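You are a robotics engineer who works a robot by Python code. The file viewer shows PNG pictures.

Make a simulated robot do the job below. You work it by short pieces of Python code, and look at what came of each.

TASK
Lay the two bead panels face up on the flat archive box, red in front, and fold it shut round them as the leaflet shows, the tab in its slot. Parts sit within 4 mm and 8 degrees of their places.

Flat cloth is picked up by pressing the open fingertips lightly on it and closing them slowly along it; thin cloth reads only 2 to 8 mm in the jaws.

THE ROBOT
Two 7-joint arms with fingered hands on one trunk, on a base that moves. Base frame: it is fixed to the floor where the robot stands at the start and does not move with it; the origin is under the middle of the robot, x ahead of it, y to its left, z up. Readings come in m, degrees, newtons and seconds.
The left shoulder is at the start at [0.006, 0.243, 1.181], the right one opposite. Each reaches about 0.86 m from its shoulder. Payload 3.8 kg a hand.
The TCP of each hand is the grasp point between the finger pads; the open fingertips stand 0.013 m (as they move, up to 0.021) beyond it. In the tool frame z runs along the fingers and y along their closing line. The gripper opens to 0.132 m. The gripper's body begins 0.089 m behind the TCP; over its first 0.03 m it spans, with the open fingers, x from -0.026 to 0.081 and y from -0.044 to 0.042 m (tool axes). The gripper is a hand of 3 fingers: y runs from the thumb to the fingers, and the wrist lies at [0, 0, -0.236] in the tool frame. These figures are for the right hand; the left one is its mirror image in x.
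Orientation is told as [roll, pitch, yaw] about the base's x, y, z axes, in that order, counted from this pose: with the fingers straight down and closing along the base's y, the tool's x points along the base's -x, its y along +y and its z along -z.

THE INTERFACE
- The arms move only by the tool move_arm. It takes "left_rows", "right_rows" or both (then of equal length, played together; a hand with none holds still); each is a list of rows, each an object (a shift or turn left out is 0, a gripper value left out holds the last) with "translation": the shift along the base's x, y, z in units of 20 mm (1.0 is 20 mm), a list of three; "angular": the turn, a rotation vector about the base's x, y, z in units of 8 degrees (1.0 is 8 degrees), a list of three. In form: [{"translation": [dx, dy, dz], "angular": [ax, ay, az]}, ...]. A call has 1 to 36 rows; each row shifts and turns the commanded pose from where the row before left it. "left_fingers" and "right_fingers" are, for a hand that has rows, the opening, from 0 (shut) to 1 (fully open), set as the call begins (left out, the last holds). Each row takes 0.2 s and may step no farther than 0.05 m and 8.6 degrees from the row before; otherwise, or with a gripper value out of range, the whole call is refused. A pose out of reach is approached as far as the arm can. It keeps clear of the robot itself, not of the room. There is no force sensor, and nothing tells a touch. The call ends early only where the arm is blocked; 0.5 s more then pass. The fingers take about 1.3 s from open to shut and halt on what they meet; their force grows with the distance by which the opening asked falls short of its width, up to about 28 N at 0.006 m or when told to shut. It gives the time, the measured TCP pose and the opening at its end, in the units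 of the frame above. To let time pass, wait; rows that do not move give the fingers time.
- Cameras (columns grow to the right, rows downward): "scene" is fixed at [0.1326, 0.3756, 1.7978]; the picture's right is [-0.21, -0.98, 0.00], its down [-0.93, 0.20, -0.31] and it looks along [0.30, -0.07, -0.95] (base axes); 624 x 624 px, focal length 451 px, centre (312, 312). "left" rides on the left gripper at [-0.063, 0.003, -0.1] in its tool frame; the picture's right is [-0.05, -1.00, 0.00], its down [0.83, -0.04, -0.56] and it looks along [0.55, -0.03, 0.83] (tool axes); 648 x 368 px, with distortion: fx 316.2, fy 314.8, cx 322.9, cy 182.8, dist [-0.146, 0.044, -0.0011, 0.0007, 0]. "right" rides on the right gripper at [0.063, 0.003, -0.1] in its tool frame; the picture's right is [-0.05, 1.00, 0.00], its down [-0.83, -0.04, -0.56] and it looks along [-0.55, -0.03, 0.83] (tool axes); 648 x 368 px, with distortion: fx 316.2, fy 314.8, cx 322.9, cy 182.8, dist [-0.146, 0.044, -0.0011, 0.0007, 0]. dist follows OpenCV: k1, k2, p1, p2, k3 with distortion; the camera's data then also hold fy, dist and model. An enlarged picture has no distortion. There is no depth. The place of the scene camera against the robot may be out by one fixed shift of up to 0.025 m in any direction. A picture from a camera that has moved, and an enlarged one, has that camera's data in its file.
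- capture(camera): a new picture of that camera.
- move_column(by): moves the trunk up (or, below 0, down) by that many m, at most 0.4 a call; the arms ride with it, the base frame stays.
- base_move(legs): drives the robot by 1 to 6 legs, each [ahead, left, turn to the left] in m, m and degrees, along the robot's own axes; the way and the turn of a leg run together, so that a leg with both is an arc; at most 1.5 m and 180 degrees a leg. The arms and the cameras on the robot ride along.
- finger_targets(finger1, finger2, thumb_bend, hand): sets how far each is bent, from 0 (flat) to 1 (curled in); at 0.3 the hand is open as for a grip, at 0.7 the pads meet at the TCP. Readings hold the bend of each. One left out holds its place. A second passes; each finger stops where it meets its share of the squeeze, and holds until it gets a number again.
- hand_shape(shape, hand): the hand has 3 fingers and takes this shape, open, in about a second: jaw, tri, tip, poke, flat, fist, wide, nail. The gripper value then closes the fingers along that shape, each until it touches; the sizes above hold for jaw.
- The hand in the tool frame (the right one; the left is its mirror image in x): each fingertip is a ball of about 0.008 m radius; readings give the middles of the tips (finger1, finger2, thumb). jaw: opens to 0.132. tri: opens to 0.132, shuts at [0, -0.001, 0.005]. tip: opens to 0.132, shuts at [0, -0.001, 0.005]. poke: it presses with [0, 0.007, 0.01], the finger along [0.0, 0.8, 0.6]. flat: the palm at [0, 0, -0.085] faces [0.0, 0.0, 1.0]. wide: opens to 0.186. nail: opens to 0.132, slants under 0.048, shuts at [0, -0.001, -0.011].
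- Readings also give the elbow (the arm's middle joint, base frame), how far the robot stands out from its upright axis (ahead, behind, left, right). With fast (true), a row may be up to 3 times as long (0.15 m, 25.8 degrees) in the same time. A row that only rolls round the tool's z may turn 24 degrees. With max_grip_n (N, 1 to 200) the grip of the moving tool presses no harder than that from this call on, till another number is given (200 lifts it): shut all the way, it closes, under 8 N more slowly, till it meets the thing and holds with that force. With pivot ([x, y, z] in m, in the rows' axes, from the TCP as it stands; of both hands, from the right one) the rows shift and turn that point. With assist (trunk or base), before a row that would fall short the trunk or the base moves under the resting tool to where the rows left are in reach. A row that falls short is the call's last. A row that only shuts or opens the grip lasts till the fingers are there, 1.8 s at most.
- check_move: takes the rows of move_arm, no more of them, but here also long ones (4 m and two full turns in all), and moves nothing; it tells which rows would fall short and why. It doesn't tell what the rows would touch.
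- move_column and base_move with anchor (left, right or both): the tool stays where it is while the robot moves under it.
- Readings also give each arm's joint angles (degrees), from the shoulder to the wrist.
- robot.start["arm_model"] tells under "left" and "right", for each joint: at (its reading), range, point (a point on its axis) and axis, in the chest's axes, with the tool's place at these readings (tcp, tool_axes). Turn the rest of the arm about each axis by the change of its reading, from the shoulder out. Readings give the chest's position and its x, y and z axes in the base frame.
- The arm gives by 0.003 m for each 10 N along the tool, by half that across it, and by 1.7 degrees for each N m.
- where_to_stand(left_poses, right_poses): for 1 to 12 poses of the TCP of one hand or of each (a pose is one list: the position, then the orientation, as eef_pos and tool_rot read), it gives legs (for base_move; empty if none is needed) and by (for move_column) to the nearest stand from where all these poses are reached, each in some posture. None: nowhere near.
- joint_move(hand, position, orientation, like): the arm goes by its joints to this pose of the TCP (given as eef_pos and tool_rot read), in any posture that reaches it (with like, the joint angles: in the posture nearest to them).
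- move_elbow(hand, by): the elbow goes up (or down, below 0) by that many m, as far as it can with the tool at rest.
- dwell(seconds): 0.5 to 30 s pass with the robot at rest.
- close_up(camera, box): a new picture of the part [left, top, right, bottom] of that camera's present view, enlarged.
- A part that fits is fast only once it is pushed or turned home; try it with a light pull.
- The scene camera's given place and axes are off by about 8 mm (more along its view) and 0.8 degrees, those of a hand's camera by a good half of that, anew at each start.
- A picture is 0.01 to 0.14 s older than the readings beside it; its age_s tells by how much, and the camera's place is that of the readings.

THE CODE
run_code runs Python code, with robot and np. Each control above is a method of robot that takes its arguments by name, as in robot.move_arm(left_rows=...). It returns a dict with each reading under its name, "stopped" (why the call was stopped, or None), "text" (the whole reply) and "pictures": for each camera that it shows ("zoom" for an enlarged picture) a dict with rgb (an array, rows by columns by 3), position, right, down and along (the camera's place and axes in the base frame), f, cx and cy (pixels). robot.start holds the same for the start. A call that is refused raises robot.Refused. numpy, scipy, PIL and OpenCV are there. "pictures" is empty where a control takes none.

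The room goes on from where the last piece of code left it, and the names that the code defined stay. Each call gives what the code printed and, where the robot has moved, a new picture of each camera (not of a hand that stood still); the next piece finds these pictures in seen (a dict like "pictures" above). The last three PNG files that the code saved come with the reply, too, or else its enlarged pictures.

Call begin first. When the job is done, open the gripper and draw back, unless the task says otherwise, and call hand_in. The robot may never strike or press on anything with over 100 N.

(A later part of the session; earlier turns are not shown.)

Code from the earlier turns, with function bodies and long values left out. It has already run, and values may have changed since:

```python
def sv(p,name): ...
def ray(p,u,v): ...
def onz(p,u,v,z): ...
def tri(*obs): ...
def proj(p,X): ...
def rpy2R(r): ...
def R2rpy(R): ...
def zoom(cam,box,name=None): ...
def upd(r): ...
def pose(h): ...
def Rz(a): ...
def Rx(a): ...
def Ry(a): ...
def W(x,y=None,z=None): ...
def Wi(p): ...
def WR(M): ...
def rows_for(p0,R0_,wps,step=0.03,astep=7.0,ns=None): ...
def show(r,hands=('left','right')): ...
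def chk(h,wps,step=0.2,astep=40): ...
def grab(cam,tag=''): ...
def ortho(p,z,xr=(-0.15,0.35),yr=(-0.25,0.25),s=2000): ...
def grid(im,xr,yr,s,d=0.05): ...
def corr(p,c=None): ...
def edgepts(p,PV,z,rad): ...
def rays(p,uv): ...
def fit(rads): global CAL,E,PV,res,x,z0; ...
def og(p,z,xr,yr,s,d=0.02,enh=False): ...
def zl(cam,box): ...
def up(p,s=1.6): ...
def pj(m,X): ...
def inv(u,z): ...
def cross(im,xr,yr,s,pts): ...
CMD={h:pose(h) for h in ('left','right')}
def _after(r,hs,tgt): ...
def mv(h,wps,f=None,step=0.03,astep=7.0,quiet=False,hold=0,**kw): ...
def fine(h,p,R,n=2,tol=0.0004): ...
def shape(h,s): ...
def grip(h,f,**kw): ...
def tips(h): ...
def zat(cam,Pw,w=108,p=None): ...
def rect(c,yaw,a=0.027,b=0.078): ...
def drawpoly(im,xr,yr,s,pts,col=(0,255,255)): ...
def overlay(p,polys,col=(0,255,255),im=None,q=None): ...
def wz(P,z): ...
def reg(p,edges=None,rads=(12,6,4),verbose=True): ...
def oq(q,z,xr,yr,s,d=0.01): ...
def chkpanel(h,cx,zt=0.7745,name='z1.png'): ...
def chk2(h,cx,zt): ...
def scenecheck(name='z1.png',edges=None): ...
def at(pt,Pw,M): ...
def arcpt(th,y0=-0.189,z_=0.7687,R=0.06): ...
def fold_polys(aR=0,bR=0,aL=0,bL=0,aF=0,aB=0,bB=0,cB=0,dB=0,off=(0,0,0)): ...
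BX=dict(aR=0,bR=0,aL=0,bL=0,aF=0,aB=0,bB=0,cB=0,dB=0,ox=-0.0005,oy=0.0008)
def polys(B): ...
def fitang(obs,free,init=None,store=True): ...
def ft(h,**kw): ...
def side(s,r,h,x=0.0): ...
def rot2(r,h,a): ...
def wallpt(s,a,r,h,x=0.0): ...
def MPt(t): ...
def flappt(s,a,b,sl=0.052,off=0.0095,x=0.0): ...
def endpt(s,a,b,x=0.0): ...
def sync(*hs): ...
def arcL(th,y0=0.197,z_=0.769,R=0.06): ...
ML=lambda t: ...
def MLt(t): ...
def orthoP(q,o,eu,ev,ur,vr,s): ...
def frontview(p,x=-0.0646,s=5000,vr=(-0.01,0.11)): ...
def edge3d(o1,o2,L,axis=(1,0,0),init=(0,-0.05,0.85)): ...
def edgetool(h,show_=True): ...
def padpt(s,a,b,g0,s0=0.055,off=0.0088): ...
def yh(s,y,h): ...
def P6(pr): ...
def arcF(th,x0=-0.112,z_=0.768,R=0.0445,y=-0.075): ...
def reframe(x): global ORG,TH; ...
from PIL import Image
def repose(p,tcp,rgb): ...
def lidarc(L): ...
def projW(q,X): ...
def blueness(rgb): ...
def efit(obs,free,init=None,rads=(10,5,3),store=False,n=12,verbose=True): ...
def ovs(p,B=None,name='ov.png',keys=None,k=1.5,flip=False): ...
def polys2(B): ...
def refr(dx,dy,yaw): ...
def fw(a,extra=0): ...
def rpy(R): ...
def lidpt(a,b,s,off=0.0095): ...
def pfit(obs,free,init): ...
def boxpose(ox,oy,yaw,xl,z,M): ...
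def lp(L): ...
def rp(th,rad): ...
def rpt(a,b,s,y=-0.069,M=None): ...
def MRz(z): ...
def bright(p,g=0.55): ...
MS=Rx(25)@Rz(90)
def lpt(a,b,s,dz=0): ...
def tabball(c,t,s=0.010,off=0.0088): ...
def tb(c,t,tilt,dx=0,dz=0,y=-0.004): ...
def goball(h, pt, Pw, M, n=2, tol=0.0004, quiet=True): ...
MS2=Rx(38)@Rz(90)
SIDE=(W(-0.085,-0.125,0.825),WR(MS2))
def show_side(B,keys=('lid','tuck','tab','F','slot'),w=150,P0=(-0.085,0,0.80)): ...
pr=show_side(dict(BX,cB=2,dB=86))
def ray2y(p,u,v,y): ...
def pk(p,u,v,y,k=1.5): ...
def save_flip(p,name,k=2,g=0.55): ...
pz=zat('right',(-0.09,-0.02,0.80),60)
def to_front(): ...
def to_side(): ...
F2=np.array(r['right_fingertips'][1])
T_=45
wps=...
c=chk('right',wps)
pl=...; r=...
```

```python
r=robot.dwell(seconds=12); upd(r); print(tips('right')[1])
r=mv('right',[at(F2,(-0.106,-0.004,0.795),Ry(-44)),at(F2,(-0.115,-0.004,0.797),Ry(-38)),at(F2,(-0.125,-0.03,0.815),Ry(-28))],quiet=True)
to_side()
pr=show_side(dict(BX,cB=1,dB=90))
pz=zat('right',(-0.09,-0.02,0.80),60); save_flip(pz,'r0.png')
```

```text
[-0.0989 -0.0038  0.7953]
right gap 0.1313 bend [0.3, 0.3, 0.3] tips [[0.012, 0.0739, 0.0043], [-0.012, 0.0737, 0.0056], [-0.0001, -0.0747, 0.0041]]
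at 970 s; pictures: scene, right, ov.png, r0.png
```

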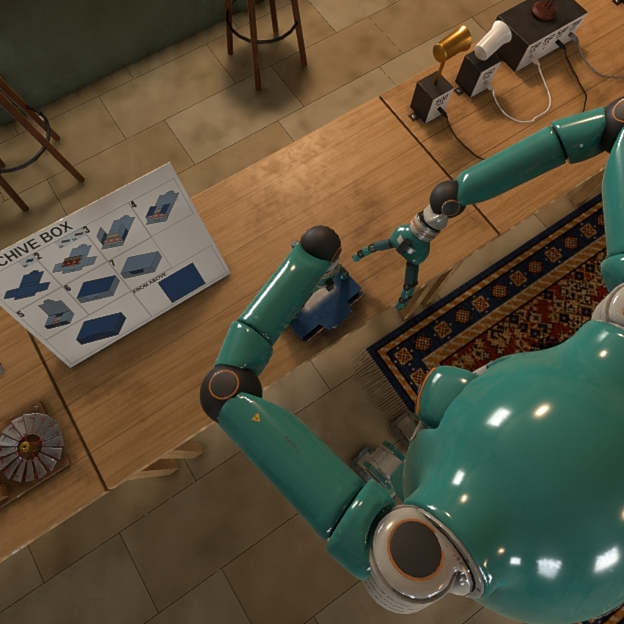

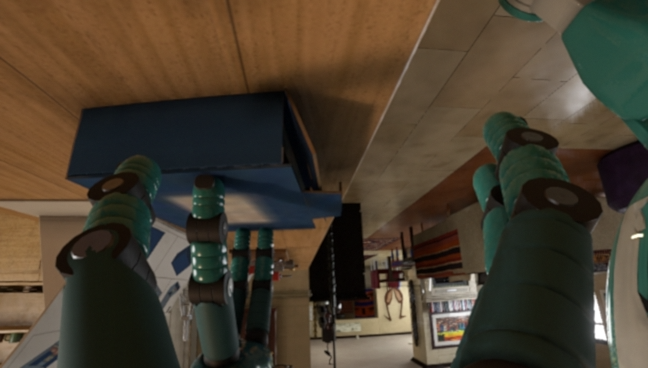

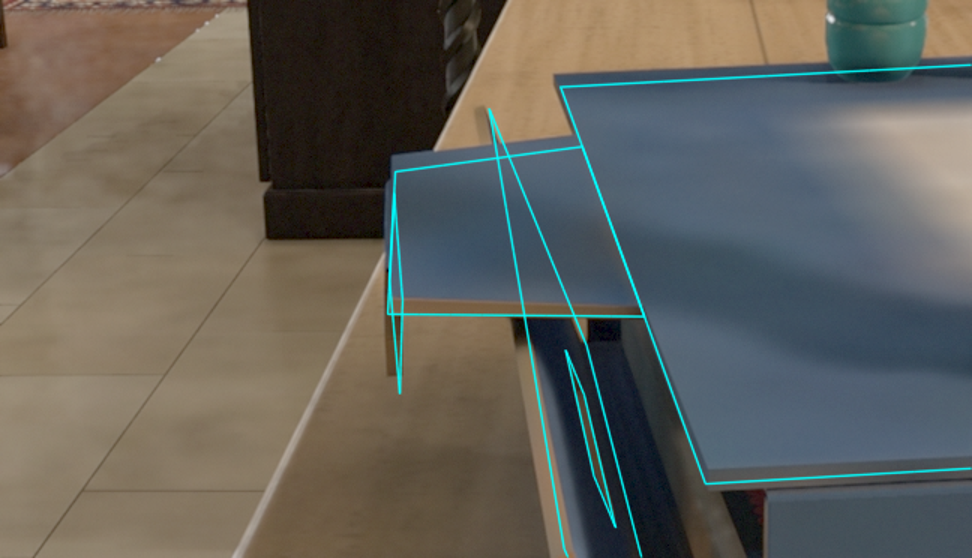

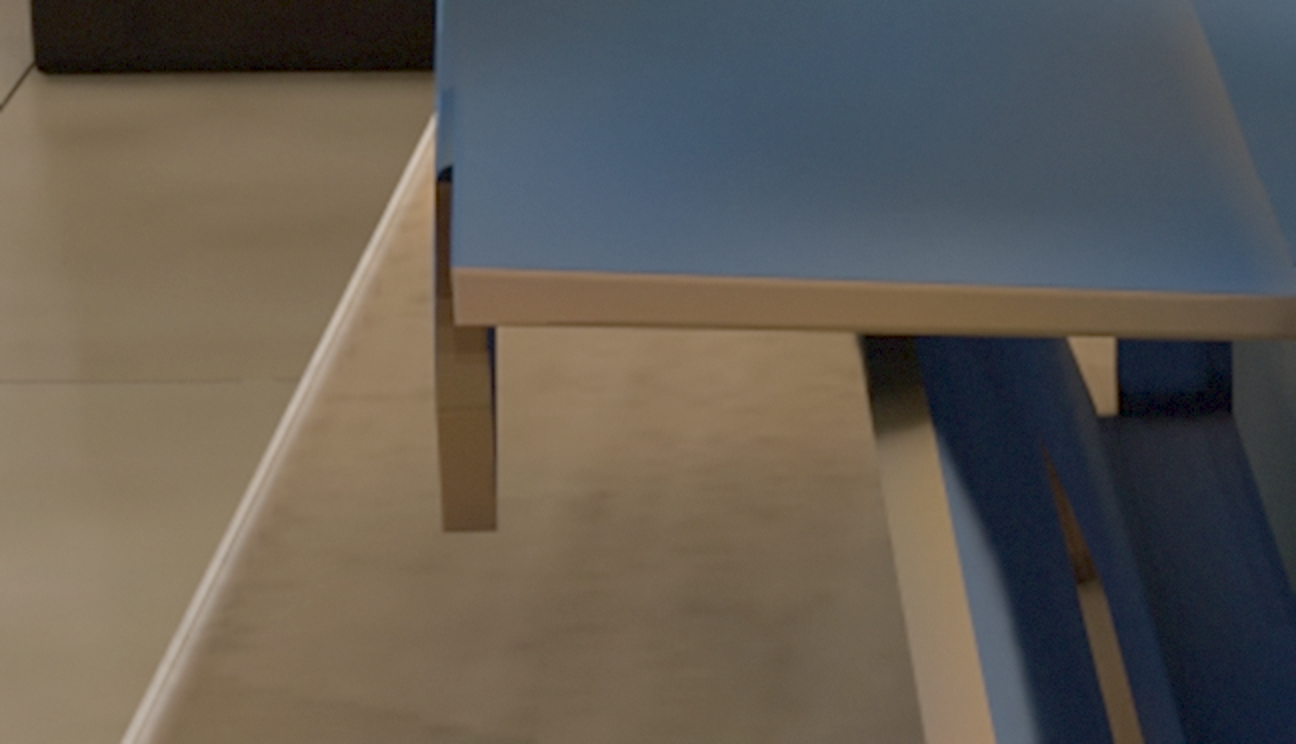

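```python
a=pk(pz,435,182,-0.021,2); b=pk(pz,442,531,-0.0175,2); c1=pk(pz,452,268,-0.034,2); c2=pk(pz,1296,295,-0.0415,2)
print(a,b,c1,c2)
ph=np.degrees(np.arctan2(a[1]-b[1],a[0]-b[0])); cc=np.degrees(np.arctan2(c2[1]-c1[1],c2[0]-c1[0])); print(ph,cc,ph-cc)
```

```text
[-96.3  45.3] [-96.8  32. ] [-95.5  46.1] [-69.9  46.2]
87.84703721089954 0.2238105003685413 87.623226710531
at 970 s; pictures: none, as the robot has not moved
```

```python
to_front(); r=robot.dwell(seconds=0.6); upd(r); F2=np.array(r['right_fingertips'][1]); print(F2)
T_=47
wps=[at(F2,(-0.122,-0.03,0.81),Ry(-30)),at(F2,(-0.114,-0.004,0.796),Ry(-40)),at(F2,(-0.107,-0.004,0.7945),Ry(-45)),at(F2,(-0.101,-0.004,0.7945),Ry(-T_))]
c=chk('right',wps)
if 'every row' in c['text']:
    r=mv('right',wps); print(tips('right')[1])
    print(goball('right',F2,(-0.0992,-0.004,0.7955),None,n=1))
    print(goball('right',F2,(-0.0979,-0.004,0.7960),None,n=1))
    r=robot.dwell(seconds=12); upd(r); print(tips('right')[1])
    r=mv('right',[at(F2,(-0.106,-0.004,0.795),Ry(-44)),at(F2,(-0.115,-0.004,0.797),Ry(-38)),at(F2,(-0.125,-0.03,0.815),Ry(-28))],quiet=True)
    to_side()
    pz=zat('right',(-0.09,-0.02,0.80),60); save_flip(pz,'r0.png')
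```

```text
right gap 0.0 bend [0.72, 0.72, 0.7] tips [[0.0121, 0.0029, 0.0034], [-0.0128, 0.004, 0.0046], [-0.0003, -0.0055, 0.0031]]
[-0.0116  0.0009  0.0027]
every row is in reach
right fingertips at the last pose, as now bent (base frame): [[0.383, 0.229, 0.777], [0.397, 0.236, 0.795], [0.389, 0.231, 0.787]]
right W [-0.1112 -0.0043  0.7896] rpyW [  0.  -46.9  -0.1] gap 0.0 q [106.3, 15.1, -117.0, 122.4, 32.9, -93.9, 57.1]
  errW mm [-0.3  0.6  1.7] deg 0.14
[-0.1013 -0.0035  0.7962]
[-0.0996 -0.0034  0.7957]
[-0.0996 -0.0044  0.7942]
[-0.0994 -0.005   0.7944]
right gap 0.1317 bend [0.3, 0.3, 0.3] tips [[0.012, 0.0739, 0.006], [-0.0119, 0.0733, 0.0052], [0.0004, -0.0751, 0.0037]]
at 1003 s; pictures: scene, r0.png
```

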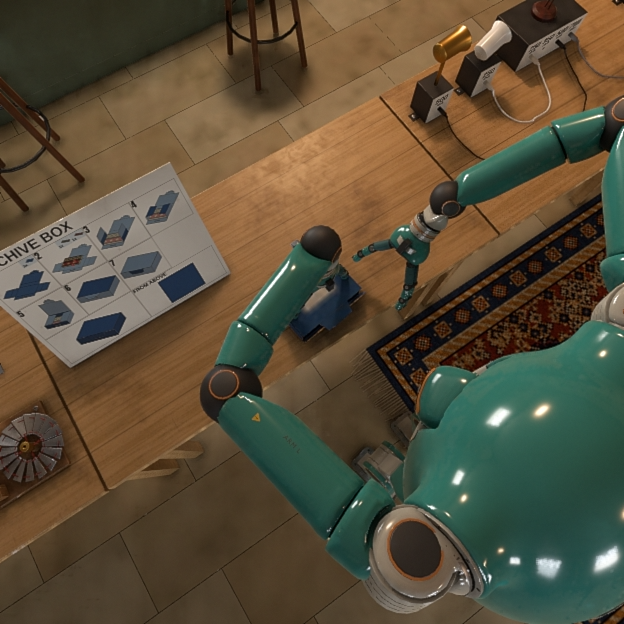

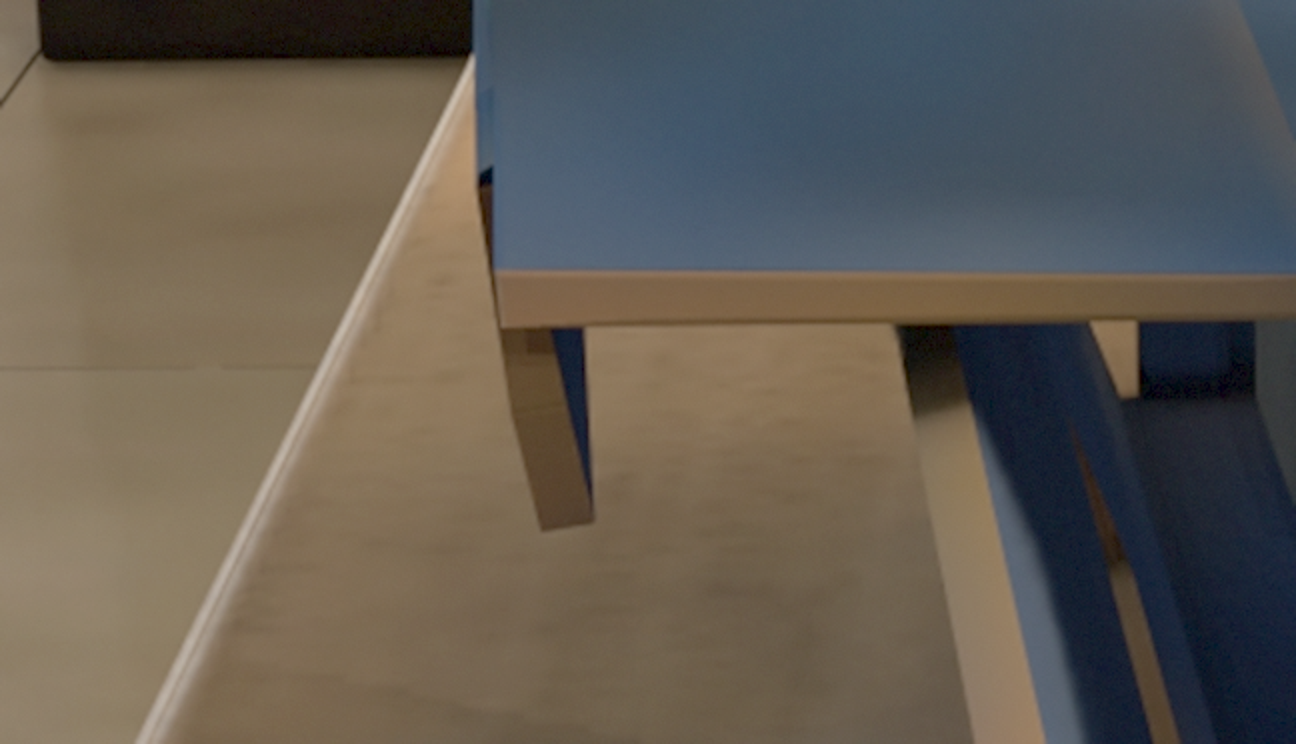

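```python
a=pk(pz,478,186,-0.021,2); b=pk(pz,541,531,-0.0175,2); c1=pk(pz,495,270,-0.034,2); c2=pk(pz,1296,273,-0.0412,2)
print(a,b,c1,c2)
ph=np.degrees(np.arctan2(a[1]-b[1],a[0]-b[0])); cc=np.degrees(np.arctan2(c2[1]-c1[1],c2[0]-c1[0])); print(ph,cc,ph-cc)
print(tips('left'))
```

```text
[-94.9  45.3] [-93.5  32.1] [-94.2  46.2] [-69.9  47.2]
96.05419189411487 2.3565213457893557 93.6976705483255
[[ 0.0021  0.0738  0.8142]
 [-0.02    0.0759  0.8152]
 [-0.0205 -0.0739  0.8156]]
at 1003 s; pictures: none, as the robot has not moved
```

```python
BX.update(cB=2,dB=93.7)
mv('right',[(W(-0.10,-0.18,0.85),WR(Rx(10)@Rz(60))),(W(-0.135,-0.11,0.85),WR(Ry(-20)))],quiet=True)
grip('right',0.40); r=robot.dwell(seconds=0.8); upd(r); TP=np.array(r['right_fingertips']); print(TP)
TP[0,0],TP[1,0],TP[2,0]=0.012,-0.012,0
from scipy.spatial.transform import Rotation as Rot
def two(Pth,xz,tilt,TP):
    # thumb ball at Pth, finger2 ball at (x,z); returns pose
    d=TP[1]-TP[2]; L=np.linalg.norm(d); dx,dz=xz[0]-Pth[0],xz[1]-Pth[2]
    v=np.array([dx,np.sqrt(L*L-dx*dx-dz*dz),dz])
    M0=Ry(-tilt); R0=M0@np.diag([-1,1,-1.]); a=R0@d
    ax=np.cross(a,v); ang=np.arctan2(np.linalg.norm(ax),a@v)
    M=Rot.from_rotvec(ax/np.linalg.norm(ax)*ang).as_matrix()@M0
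    return at(TP[2],Pth,M)
def tuckball(c,s=0.020,off=0.0089,cx=-0.0695,ch=0.0455):
    c_=np.radians(c); return cx-s*np.cos(c_)-off*np.sin(c_), 0.7615+ch-s*np.sin(c_)+off*np.cos(c_)
PT=np.array([-0.0752,-0.060,0.7945])
for c_ in (-8,0,30,60,90):
    p_,R_=two(PT,tuckball(c_),35,TP); print(c_,[Wi(p_+R_@t).round(4).tolist() for t in (TP[0],TP[1],np.array([0,0,-0.236]),np.array([-0.05,0,-0.11]))])
p0,R0=two(PT,tuckball(-10),35,TP)
def sh(pr_,dx=0,dy=0,dz=0): return (pr_[0]+W(dx,dy,dz)-W(0,0,0),pr_[1])
wps=[sh((p0,R0),-0.03,0,0.02),sh((p0,R0),-0.02,0,0.002),(p0,R0)]+[two(PT,tuckball(c_),35,TP) for c_ in range(0,91,15)]
c=chk('right',wps)
```

```text
right gap 0.0507 bend [0.55, 0.55, 0.55] tips [[0.0116, 0.0327, 0.0047], [-0.012, 0.0331, 0.0058], [-0.0003, -0.0354, 0.0038]]
[[ 0.0118  0.0338  0.0052]
 [-0.0125  0.0338  0.0047]
 [-0.0003 -0.0354  0.0038]]
-8 [[-0.106, 0.0026, 0.8028], [-0.0881, 0.0047, 0.8186], [-0.2214, -0.1227, 0.9774], [-0.1126, -0.0679, 0.918]]
0 [[-0.1073, 0.0022, 0.8001], [-0.0895, 0.0054, 0.8159], [-0.2212, -0.1182, 0.979], [-0.1132, -0.0636, 0.918]]
30 [[-0.1088, 0.0015, 0.7896], [-0.0913, 0.0076, 0.8047], [-0.222, -0.0906, 0.985], [-0.1145, -0.0442, 0.9166]]
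60 [[-0.1052, 0.0019, 0.78], [-0.0872, 0.0092, 0.7941], [-0.2225, -0.0523, 0.9868], [-0.1129, -0.0233, 0.9126]]
90 [[-0.0973, 0.0033, 0.7737], [-0.0784, 0.0098, 0.787], [-0.2184, -0.0141, 0.9847], [-0.1067, -0.007, 0.9081]]
every row is in reach
right fingertips at the last pose, as now bent (base frame): [[0.396, 0.246, 0.772], [0.41, 0.26, 0.785], [0.446, 0.2, 0.793]]
at 1010 s; pictures: scene, right
```

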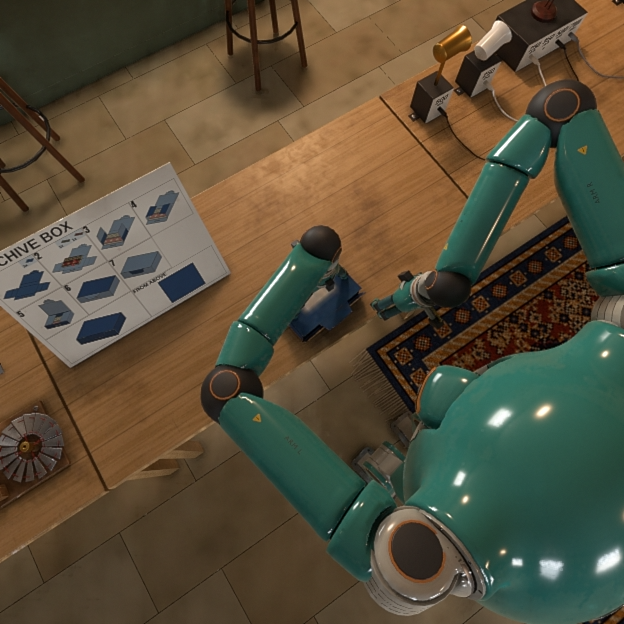

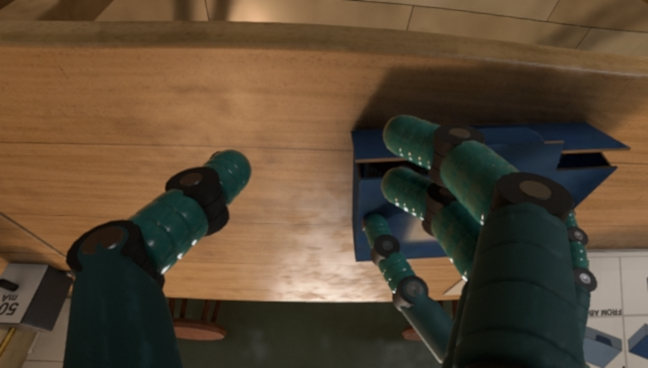

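```python
sync('right')
p0,R0=two(PT,tuckball(-12),35,TP)
r=mv('right',[sh((p0,R0),-0.035,-0.01,0.02),sh((p0,R0),-0.025,0,0.002),sh((p0,R0),-0.012,0,0.001),sh((p0,R0),-0.003,0,0)]); print(tips('right'))
print(goball('right',TP[2],PT,None,n=1)); print(tips('right'))
pf=zl('right',[190,90,460,243]); save_flip(pf,'r0.png',k=2)
pl=zl('left',[130,200,530,330]); ovs(bright(pl),dict(BX,cB=0,aF=90,ox=-0.002,oy=0.002),'ov2.png',k=1.5,keys=['lid','tuck','F'])
```

```text
right W [-0.0915 -0.0303  0.8041] rpyW [ 20.4 -39.7   5.5] gap 0.0518 q [97.6, 46.7, -113.8, 132.5, 7.4, -62.2, 38.3]
  errW mm [-0.1 -1.1 -2.5] deg 0.25
[[-0.1082  0.0017  0.8019]
 [-0.0912  0.0045  0.8175]
 [-0.0786 -0.0594  0.7919]]
[-0.0778 -0.0612  0.7931]
[[-0.1073  0.0017  0.8032]
 [-0.0903  0.0045  0.8188]
 [-0.0776 -0.0612  0.7927]]
at 1013 s; pictures: scene, right, r0.png, ov2.png
```

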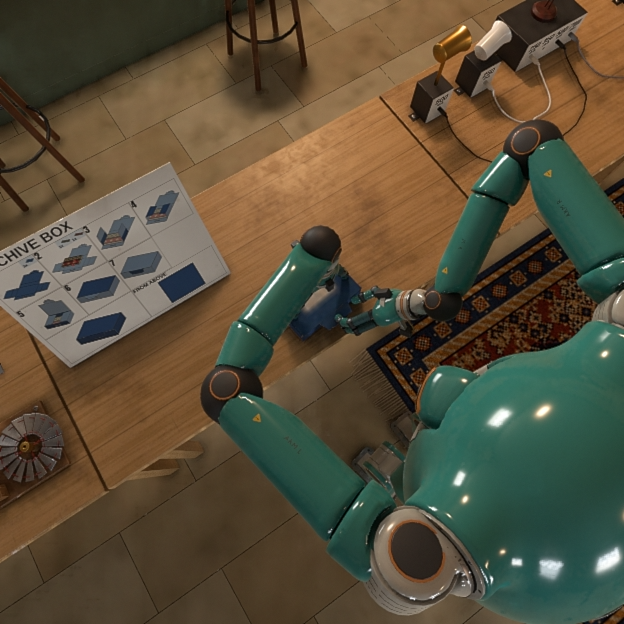

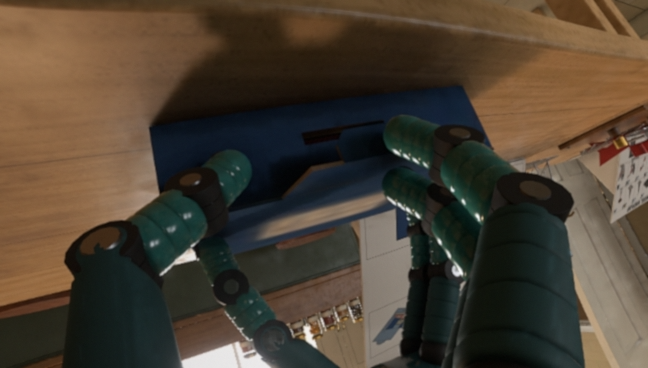

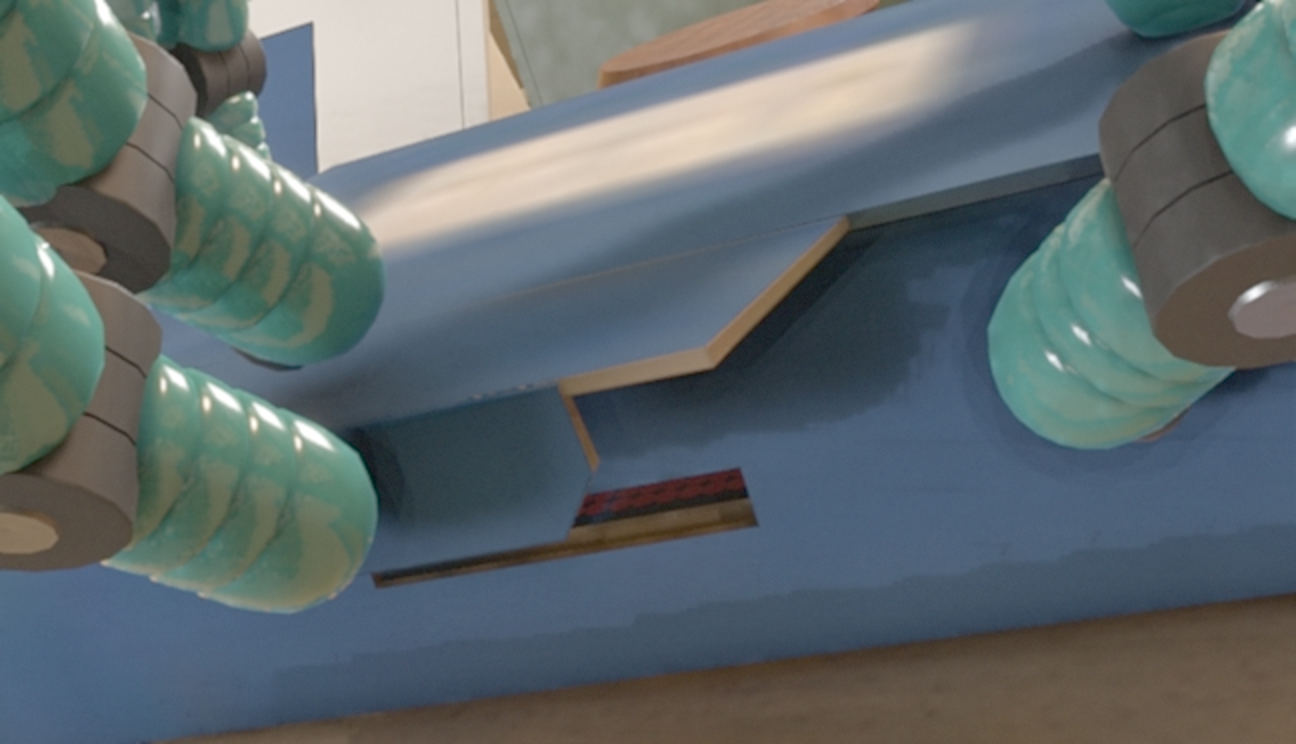

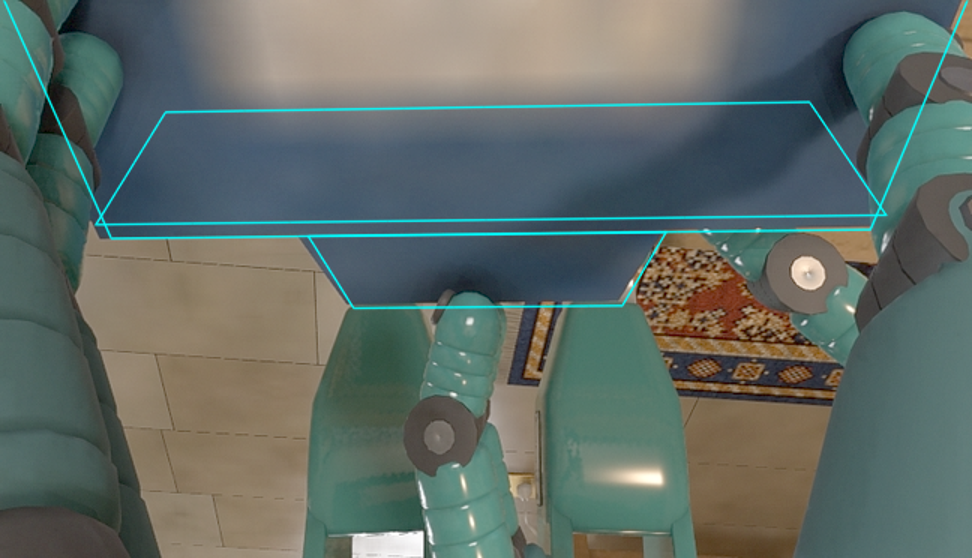

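```python
def rayax(p,u,v,ax,val,k=2):
    H,Wd=p['rgb'].shape[:2]; u=Wd-1-((u+.5)/k-.5); v=H-1-((v+.5)/k-.5)
    q=corr(p); d=np.array(q['along'])+np.array(q['right'])*(u-q['cx'])/q['f']+np.array(q['down'])*(v-q['cy'])/q.get('fy',q['f'])
    o=Wi(np.array(q['position'])); d=Wi(np.array(q['position'])+d)-o
    X=o+d*(val-o[ax])/d[ax]; return (np.array([X[0],X[1],X[2]-0.7615])*1000).round(1)
for nm,u,v,x in [('slot lo R',758,526,-0.0675),('slot up R',741,468,-0.0677),('slot lo L',374,588,-0.0675),('wall bottom',900,646,-0.067),('tuck root top',845,216,-0.0695),('tuck root bot',850,232,-0.0695),('tuck end top',708,348,-0.0953),('tuck end bot',716,370,-0.0953),('tab root',560,388,-0.096),('tab chamfer',590,472,-0.0953),('tab tip R',568,539,-0.0948)]:
    print(nm,rayax(pf,u,v,0,x))
```

```text
slot lo R [-67.5 -23.4  13.7]
slot up R [-67.7 -23.7  20.6]
slot lo L [-67.5  24.1  13.8]
wall bottom [-67.  -34.1  -2.8]
tuck root top [-69.5 -42.1  44.6]
tuck root bot [-69.5 -42.1  43. ]
tuck end top [-95.3 -34.4  43.3]
tuck end bot [-95.3 -34.5  41.4]
tab root [-96.  -21.2  42.8]
tab chamfer [-95.3 -20.9  34.7]
tab tip R [-94.8 -16.4  28.8]
at 1013 s; pictures: none, as the robot has not moved
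```

```python
def tk(c,dx=0.0015,dz=0.001): return sh(two(PT,tuckball(c,s=0.019),35,TP),dx,0,dz)
r=mv('right',[tk(c_) for c_ in (-8,0,10,20,30,40,50,58)]); print(tips('right'), tuckball(58,s=0.019))
pf=zl('right',[190,90,460,243]); save_flip(pf,'r0.png',k=2)
```

```text
right W [-0.0889 -0.0277  0.7942] rpyW [ -5.  -34.8  21.2] gap 0.0525 q [107.8, 32.8, -114.9, 126.7, 32.3, -72.3, 28.7]
  errW mm [-2.  -0.7 -1.8] deg 0.46
[[-0.1056  0.0015  0.7808]
 [-0.0875  0.0098  0.7939]
 [-0.0756 -0.061   0.7937]] (np.float64(-0.08711609407622309), np.float64(0.7956033676247034))
at 1015 s; pictures: scene, right, r0.png
```

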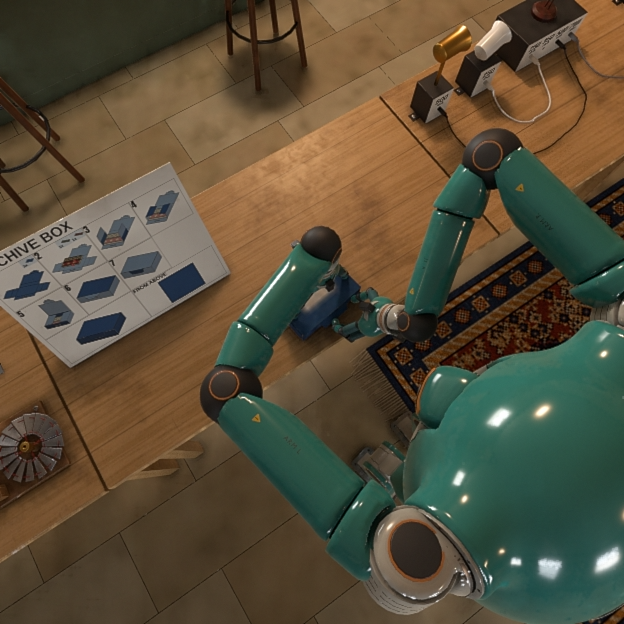

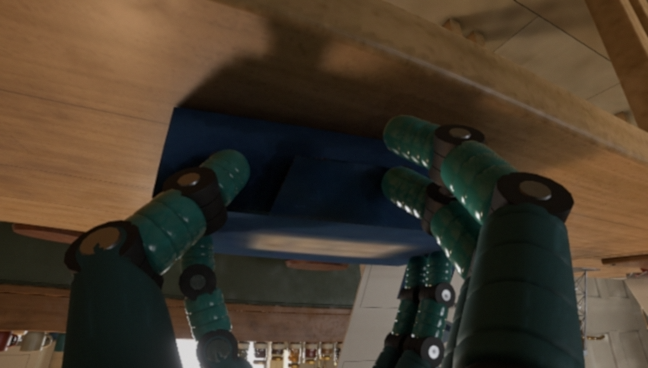

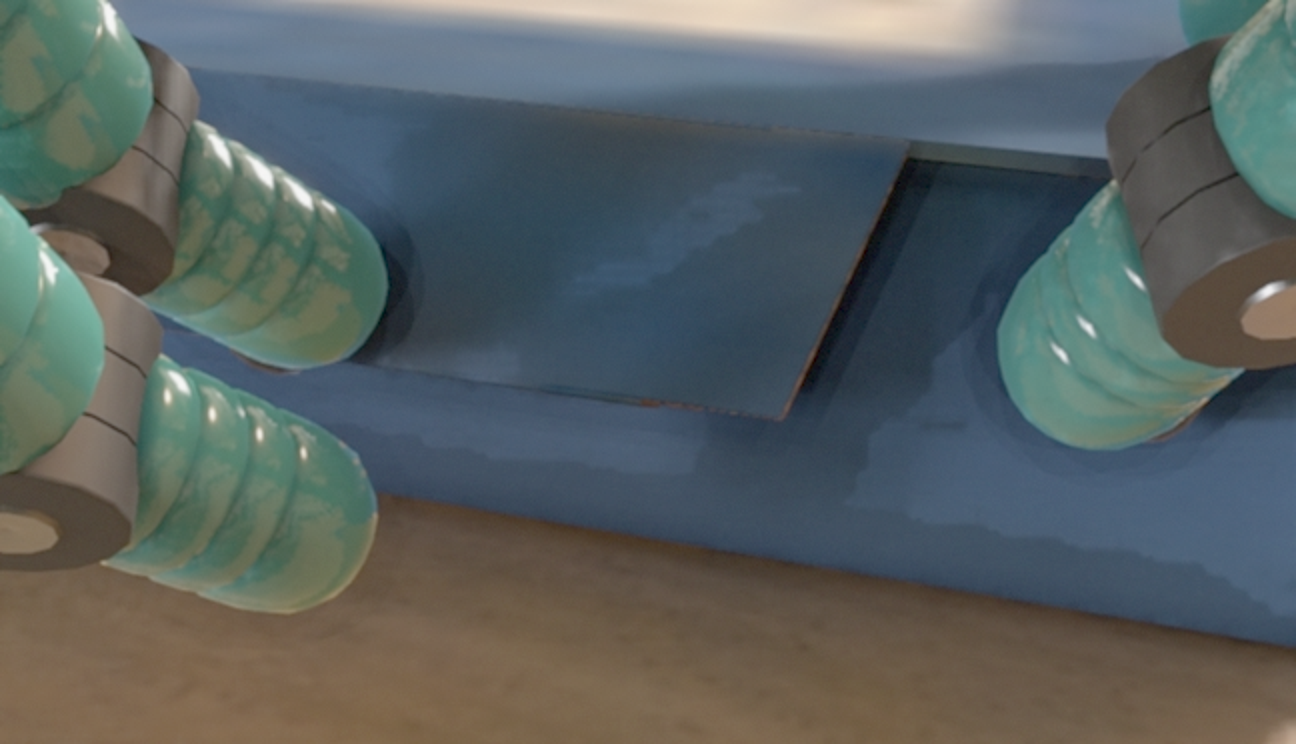

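```python
for c_ in (66,73,80):
    r=mv('right',[tk(c_)]); print(c_,tips('right')[1:].tolist(), np.round(tuckball(c_,s=0.019),4))
pf=zl('right',[190,90,460,243]); save_flip(pf,'r0.png',k=2)
```

```text
right W [-0.088  -0.0275  0.7941] rpyW [ -6.9 -34.2  21. ] gap 0.0536 q [108.2, 31.2, -114.4, 125.5, 35.0, -73.8, 28.4]
  errW mm [-1.9 -0.9 -0.8] deg 0.53
66 [[-0.08677205590015129, 0.009520446295115715, 0.7942670303180179], [-0.07545539986000309, -0.06109170706872159, 0.7946092194337099]] [-0.0854  0.7933]
right W [-0.0863 -0.0284  0.792 ] rpyW [ -8.9 -33.6  20.4] gap 0.0535 q [108.3, 29.5, -113.8, 124.0, 37.8, -75.6, 28.4]
  errW mm [-1.1 -2.  -2. ] deg 0.31
73 [[-0.08304240495707188, 0.00798732409611368, 0.7894594160977746], [-0.07478853882796418, -0.06230922292386974, 0.7935556547370672]] [-0.0836  0.7914]
right W [-0.0855 -0.0258  0.7921] rpyW [-10.5 -33.2  19.7] gap 0.0529 q [108.5, 28.2, -113.3, 122.7, 40.1, -76.9, 28.4]
  errW mm [-1.3  0.2 -1.1] deg 0.2
80 [[-0.08126312541246244, 0.010342596313178059, 0.7886839791501702], [-0.07495711822789432, -0.06003440505513437, 0.7944996434968061]] [-0.0816  0.7898]
at 1017 s; pictures: scene, right, r0.png
```

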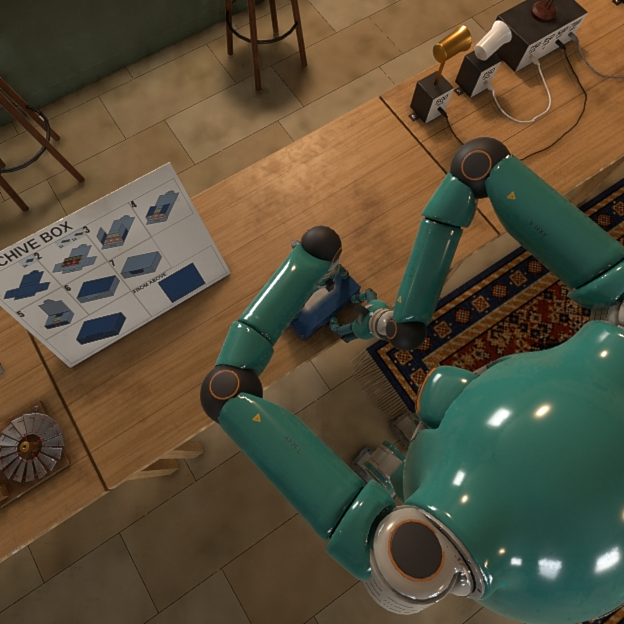

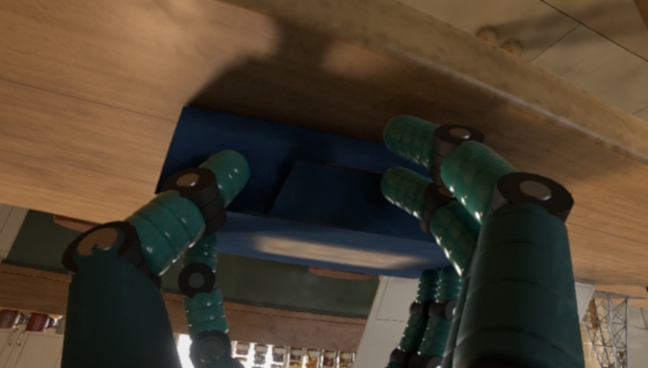

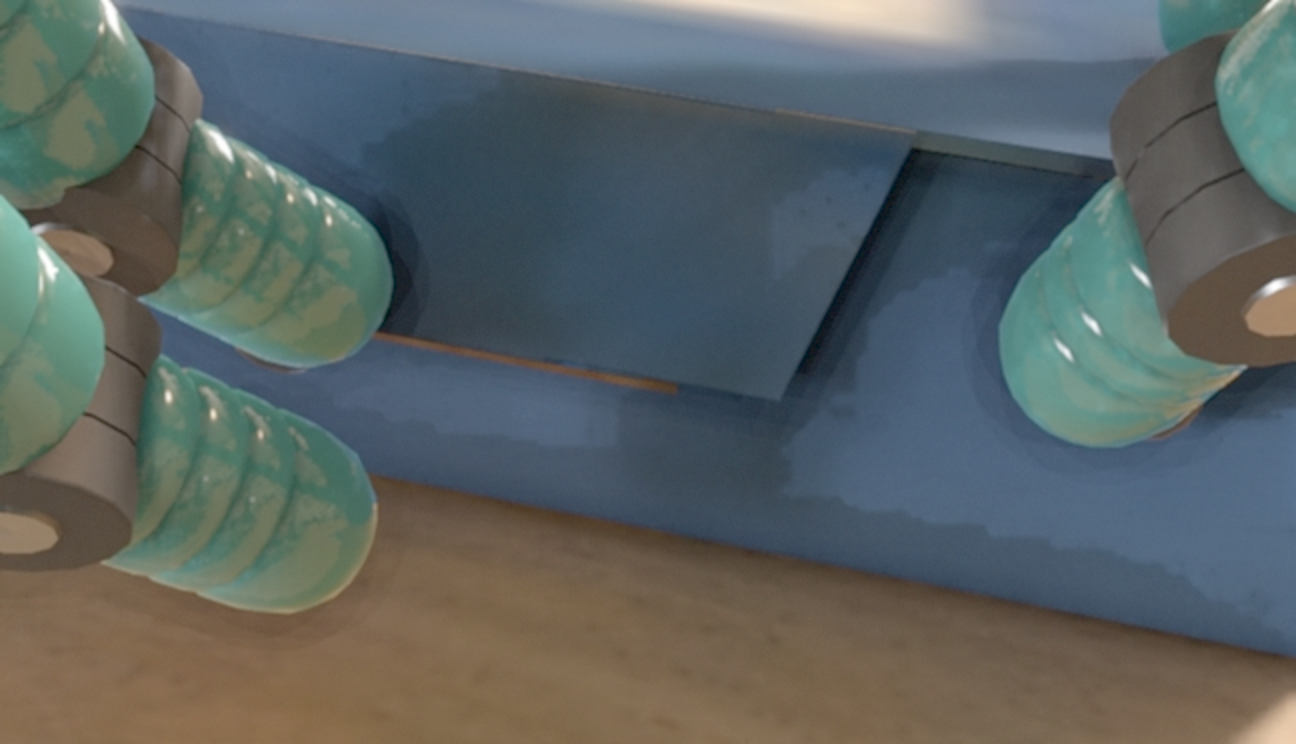

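```python
for c_ in (88,95,99):
    r=mv('right',[tk(c_,dz=0.002)]); print(c_,tips('right').round(4).tolist(), np.round(tuckball(c_,s=0.019),4))
r=robot.dwell(seconds=15); upd(r); print(tips('right').round(4).tolist()); print(tips('left').round(4).tolist())
pf=zl('right',[190,90,460,243]); save_flip(pf,'r0.png',k=2)
```

```text
right W [-0.0841 -0.0274  0.7918] rpyW [-11.6 -32.5  18.4] gap 0.0539 q [108.6, 27.2, -112.5, 121.3, 42.9, -78.1, 28.4]
  errW mm [-1.1 -1.6 -1.7] deg 0.54
88 [[-0.0976, 0.0019, 0.7754], [-0.0784, 0.0095, 0.7884], [-0.0746, -0.0619, 0.7948]] [-0.0791  0.7883]
right W [-0.085  -0.0265  0.7921] rpyW [-12.5 -32.3  16.8] gap 0.053 q [108.5, 26.0, -111.9, 120.1, 44.6, -79.5, 28.9]
  errW mm [-3.1 -0.9 -0.9] deg 0.44
95 [[-0.0974, 0.0031, 0.7753], [-0.078, 0.0093, 0.7876], [-0.0768, -0.0612, 0.7956]] [-0.0767  0.7873]
right W [-0.0846 -0.0261  0.7919] rpyW [-13.2 -32.1  16.5] gap 0.0528 q [108.5, 25.5, -111.6, 119.4, 45.7, -80.0, 28.8]
  errW mm [-3.4 -0.7 -0.9] deg 0.68
99 [[-0.0966, 0.0034, 0.7748], [-0.0772, 0.0095, 0.787], [-0.0768, -0.0609, 0.7958]] [-0.0753  0.7868]
[[-0.0931, 0.0043, 0.7731], [-0.0736, 0.0103, 0.7853], [-0.0736, -0.0591, 0.7933]]
[[0.0036, 0.0735, 0.8151], [-0.0193, 0.0754, 0.8149], [-0.0202, -0.0736, 0.8156]]
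at 1034 s; pictures: scene, right, r0.png
```

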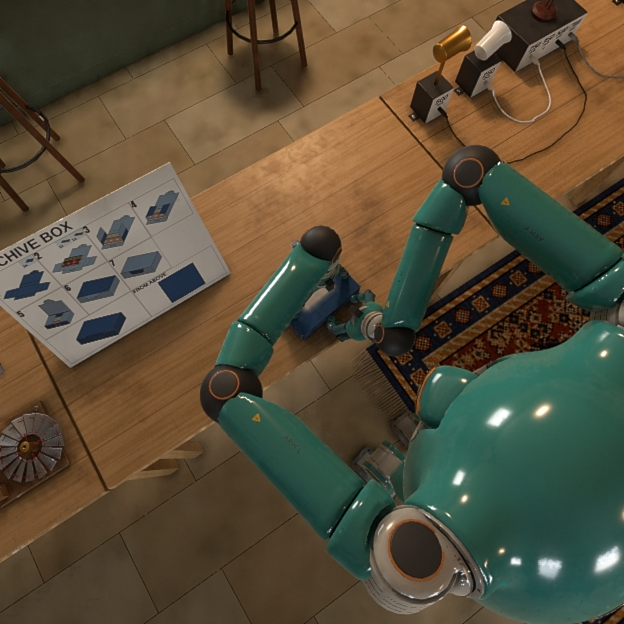

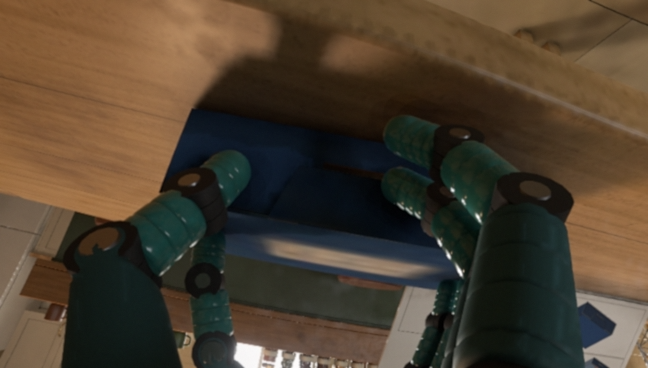

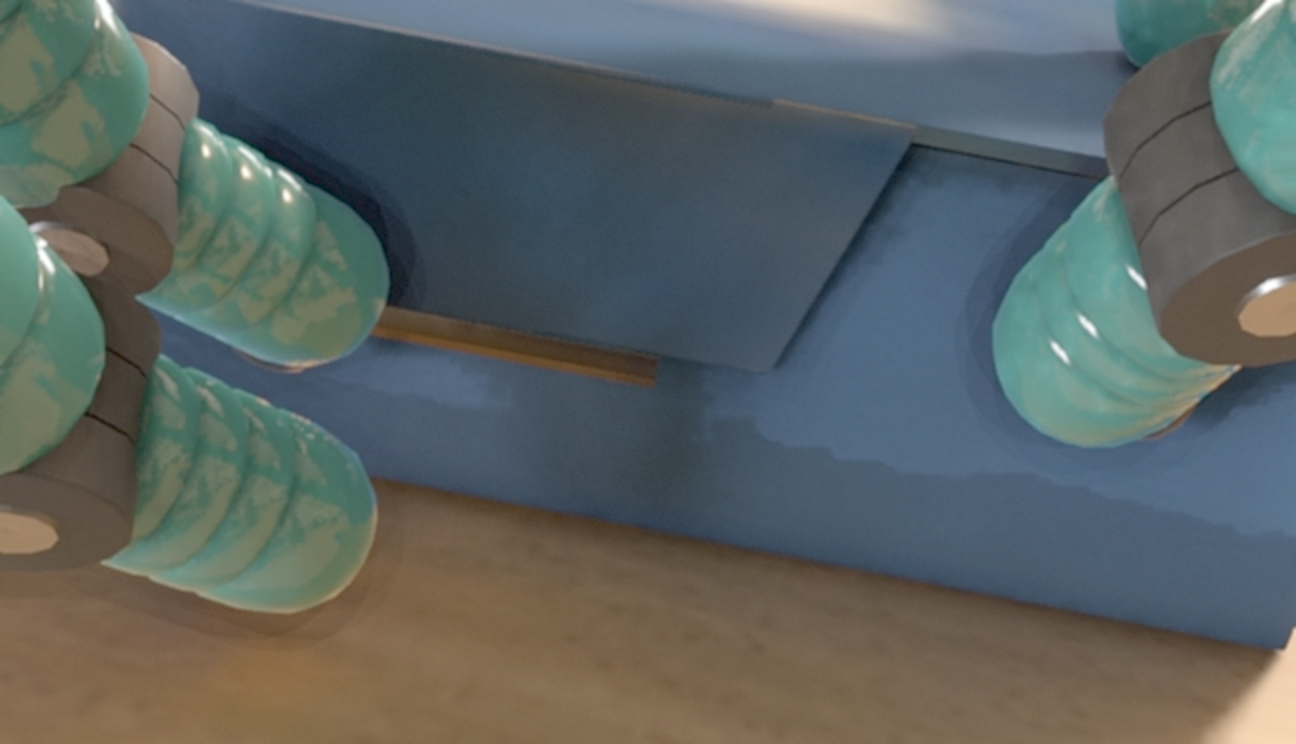

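```python
r=mv('right',[tk(c_,dz=0.002) for c_ in (92,85,78,70,60,52)]); r=robot.dwell(seconds=2); upd(r); print(tips('right').round(4).tolist())
pf=zl('right',[190,90,460,243]); save_flip(pf,'r0.png',k=2)
```

```text
right W [-0.0883 -0.0295  0.7964] rpyW [ -3.2 -35.8  20.9] gap 0.0521 q [107.0, 34.3, -115.3, 127.4, 29.5, -71.2, 29.1]
  errW mm [-0.8 -2.3 -1.5] deg 0.14
[[-0.1039, 0.0012, 0.7831], [-0.0857, 0.0085, 0.7967], [-0.0731, -0.0613, 0.7937]]
at 1037 s; pictures: scene, right, r0.png
```

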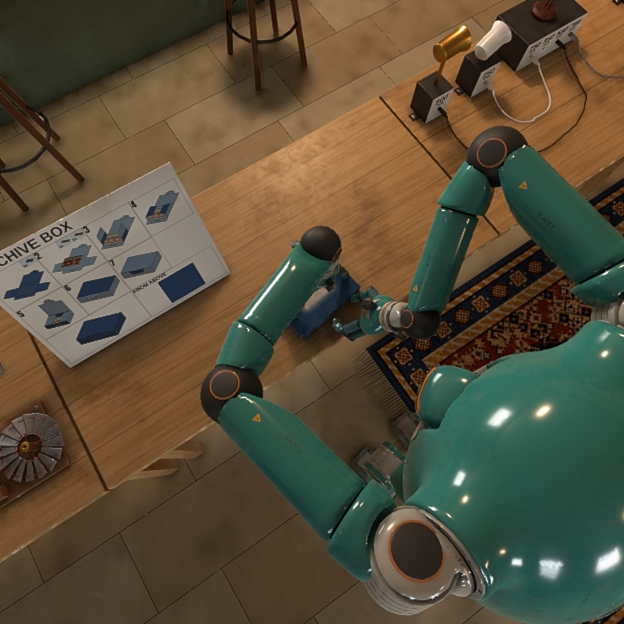

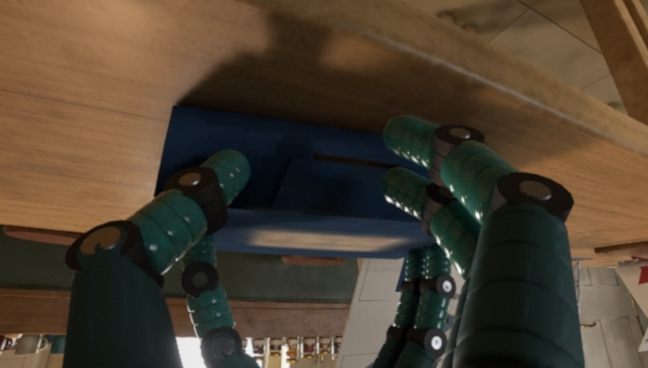

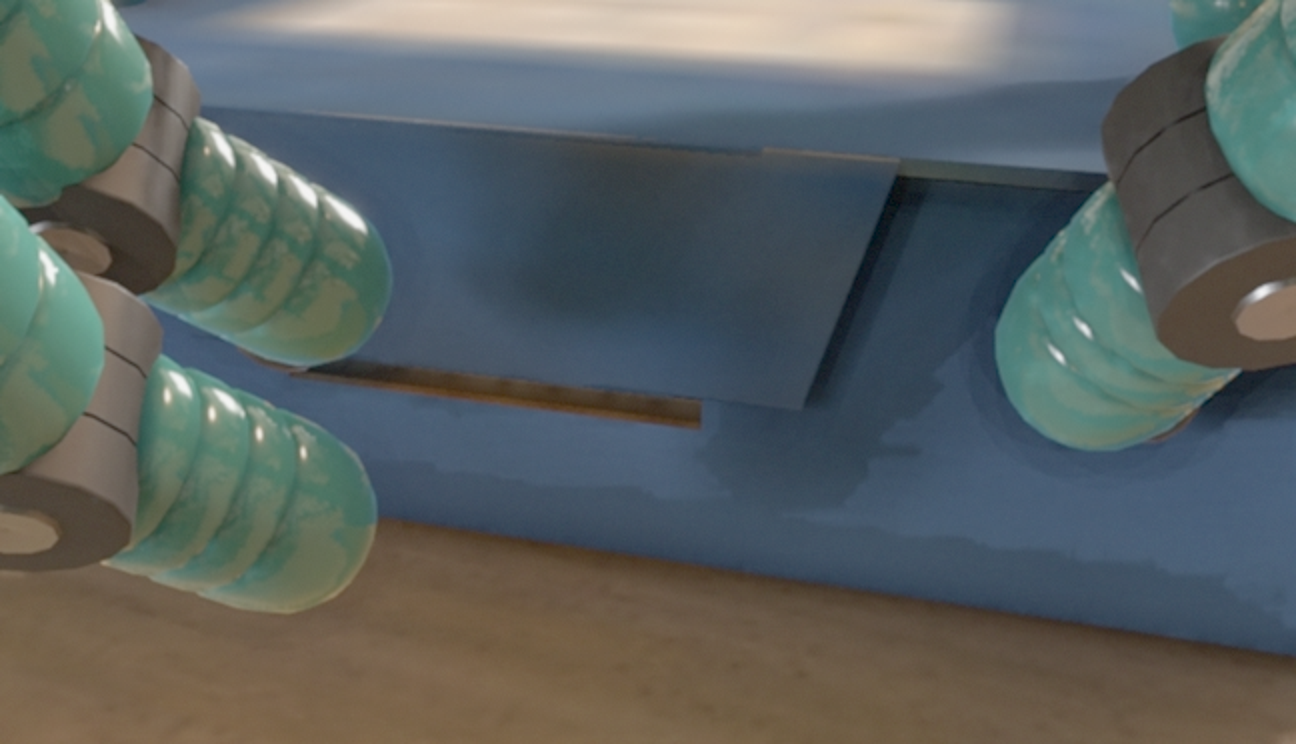

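```python
pc=tk(52,dz=0.002)
r=mv('right',[sh(pc,-0.006,0,0.001),sh(pc,-0.02,0,0.006),sh(pc,-0.03,-0.03,0.03)],quiet=True)
to_side()
pz0=zat('right',(-0.06,-0.04,0.79),130); save_flip(pz0,'r0.png')
pl_=Wi(CMD['left'][0])
r=mv('left',[(W(pl_[0],pl_[1],z),CMD['left'][1]) for z in (0.819,0.821,0.823,0.826,0.83,0.84)])
r=robot.dwell(seconds=3); upd(r)
pz=zat('right',(-0.06,-0.04,0.79),130); save_flip(pz,'r1.png')
```

```text
right gap 0.1319 bend [0.3, 0.3, 0.29] tips [[0.0116, 0.0739, 0.0048], [-0.0116, 0.0751, 0.0049], [0.0, -0.0756, 0.0041]]
left W [-0.0169 -0.0003  0.8409] rpyW [ 0.1  0.  -4.7] gap 0.1315 q [93.1, 32.1, -73.9, 87.6, -99.0, 86.0, -20.1]
  errW mm [-3.4 -0.3  0.9] deg 0.14
at 1050 s; pictures: scene, right, left, r0.png, r1.png
```

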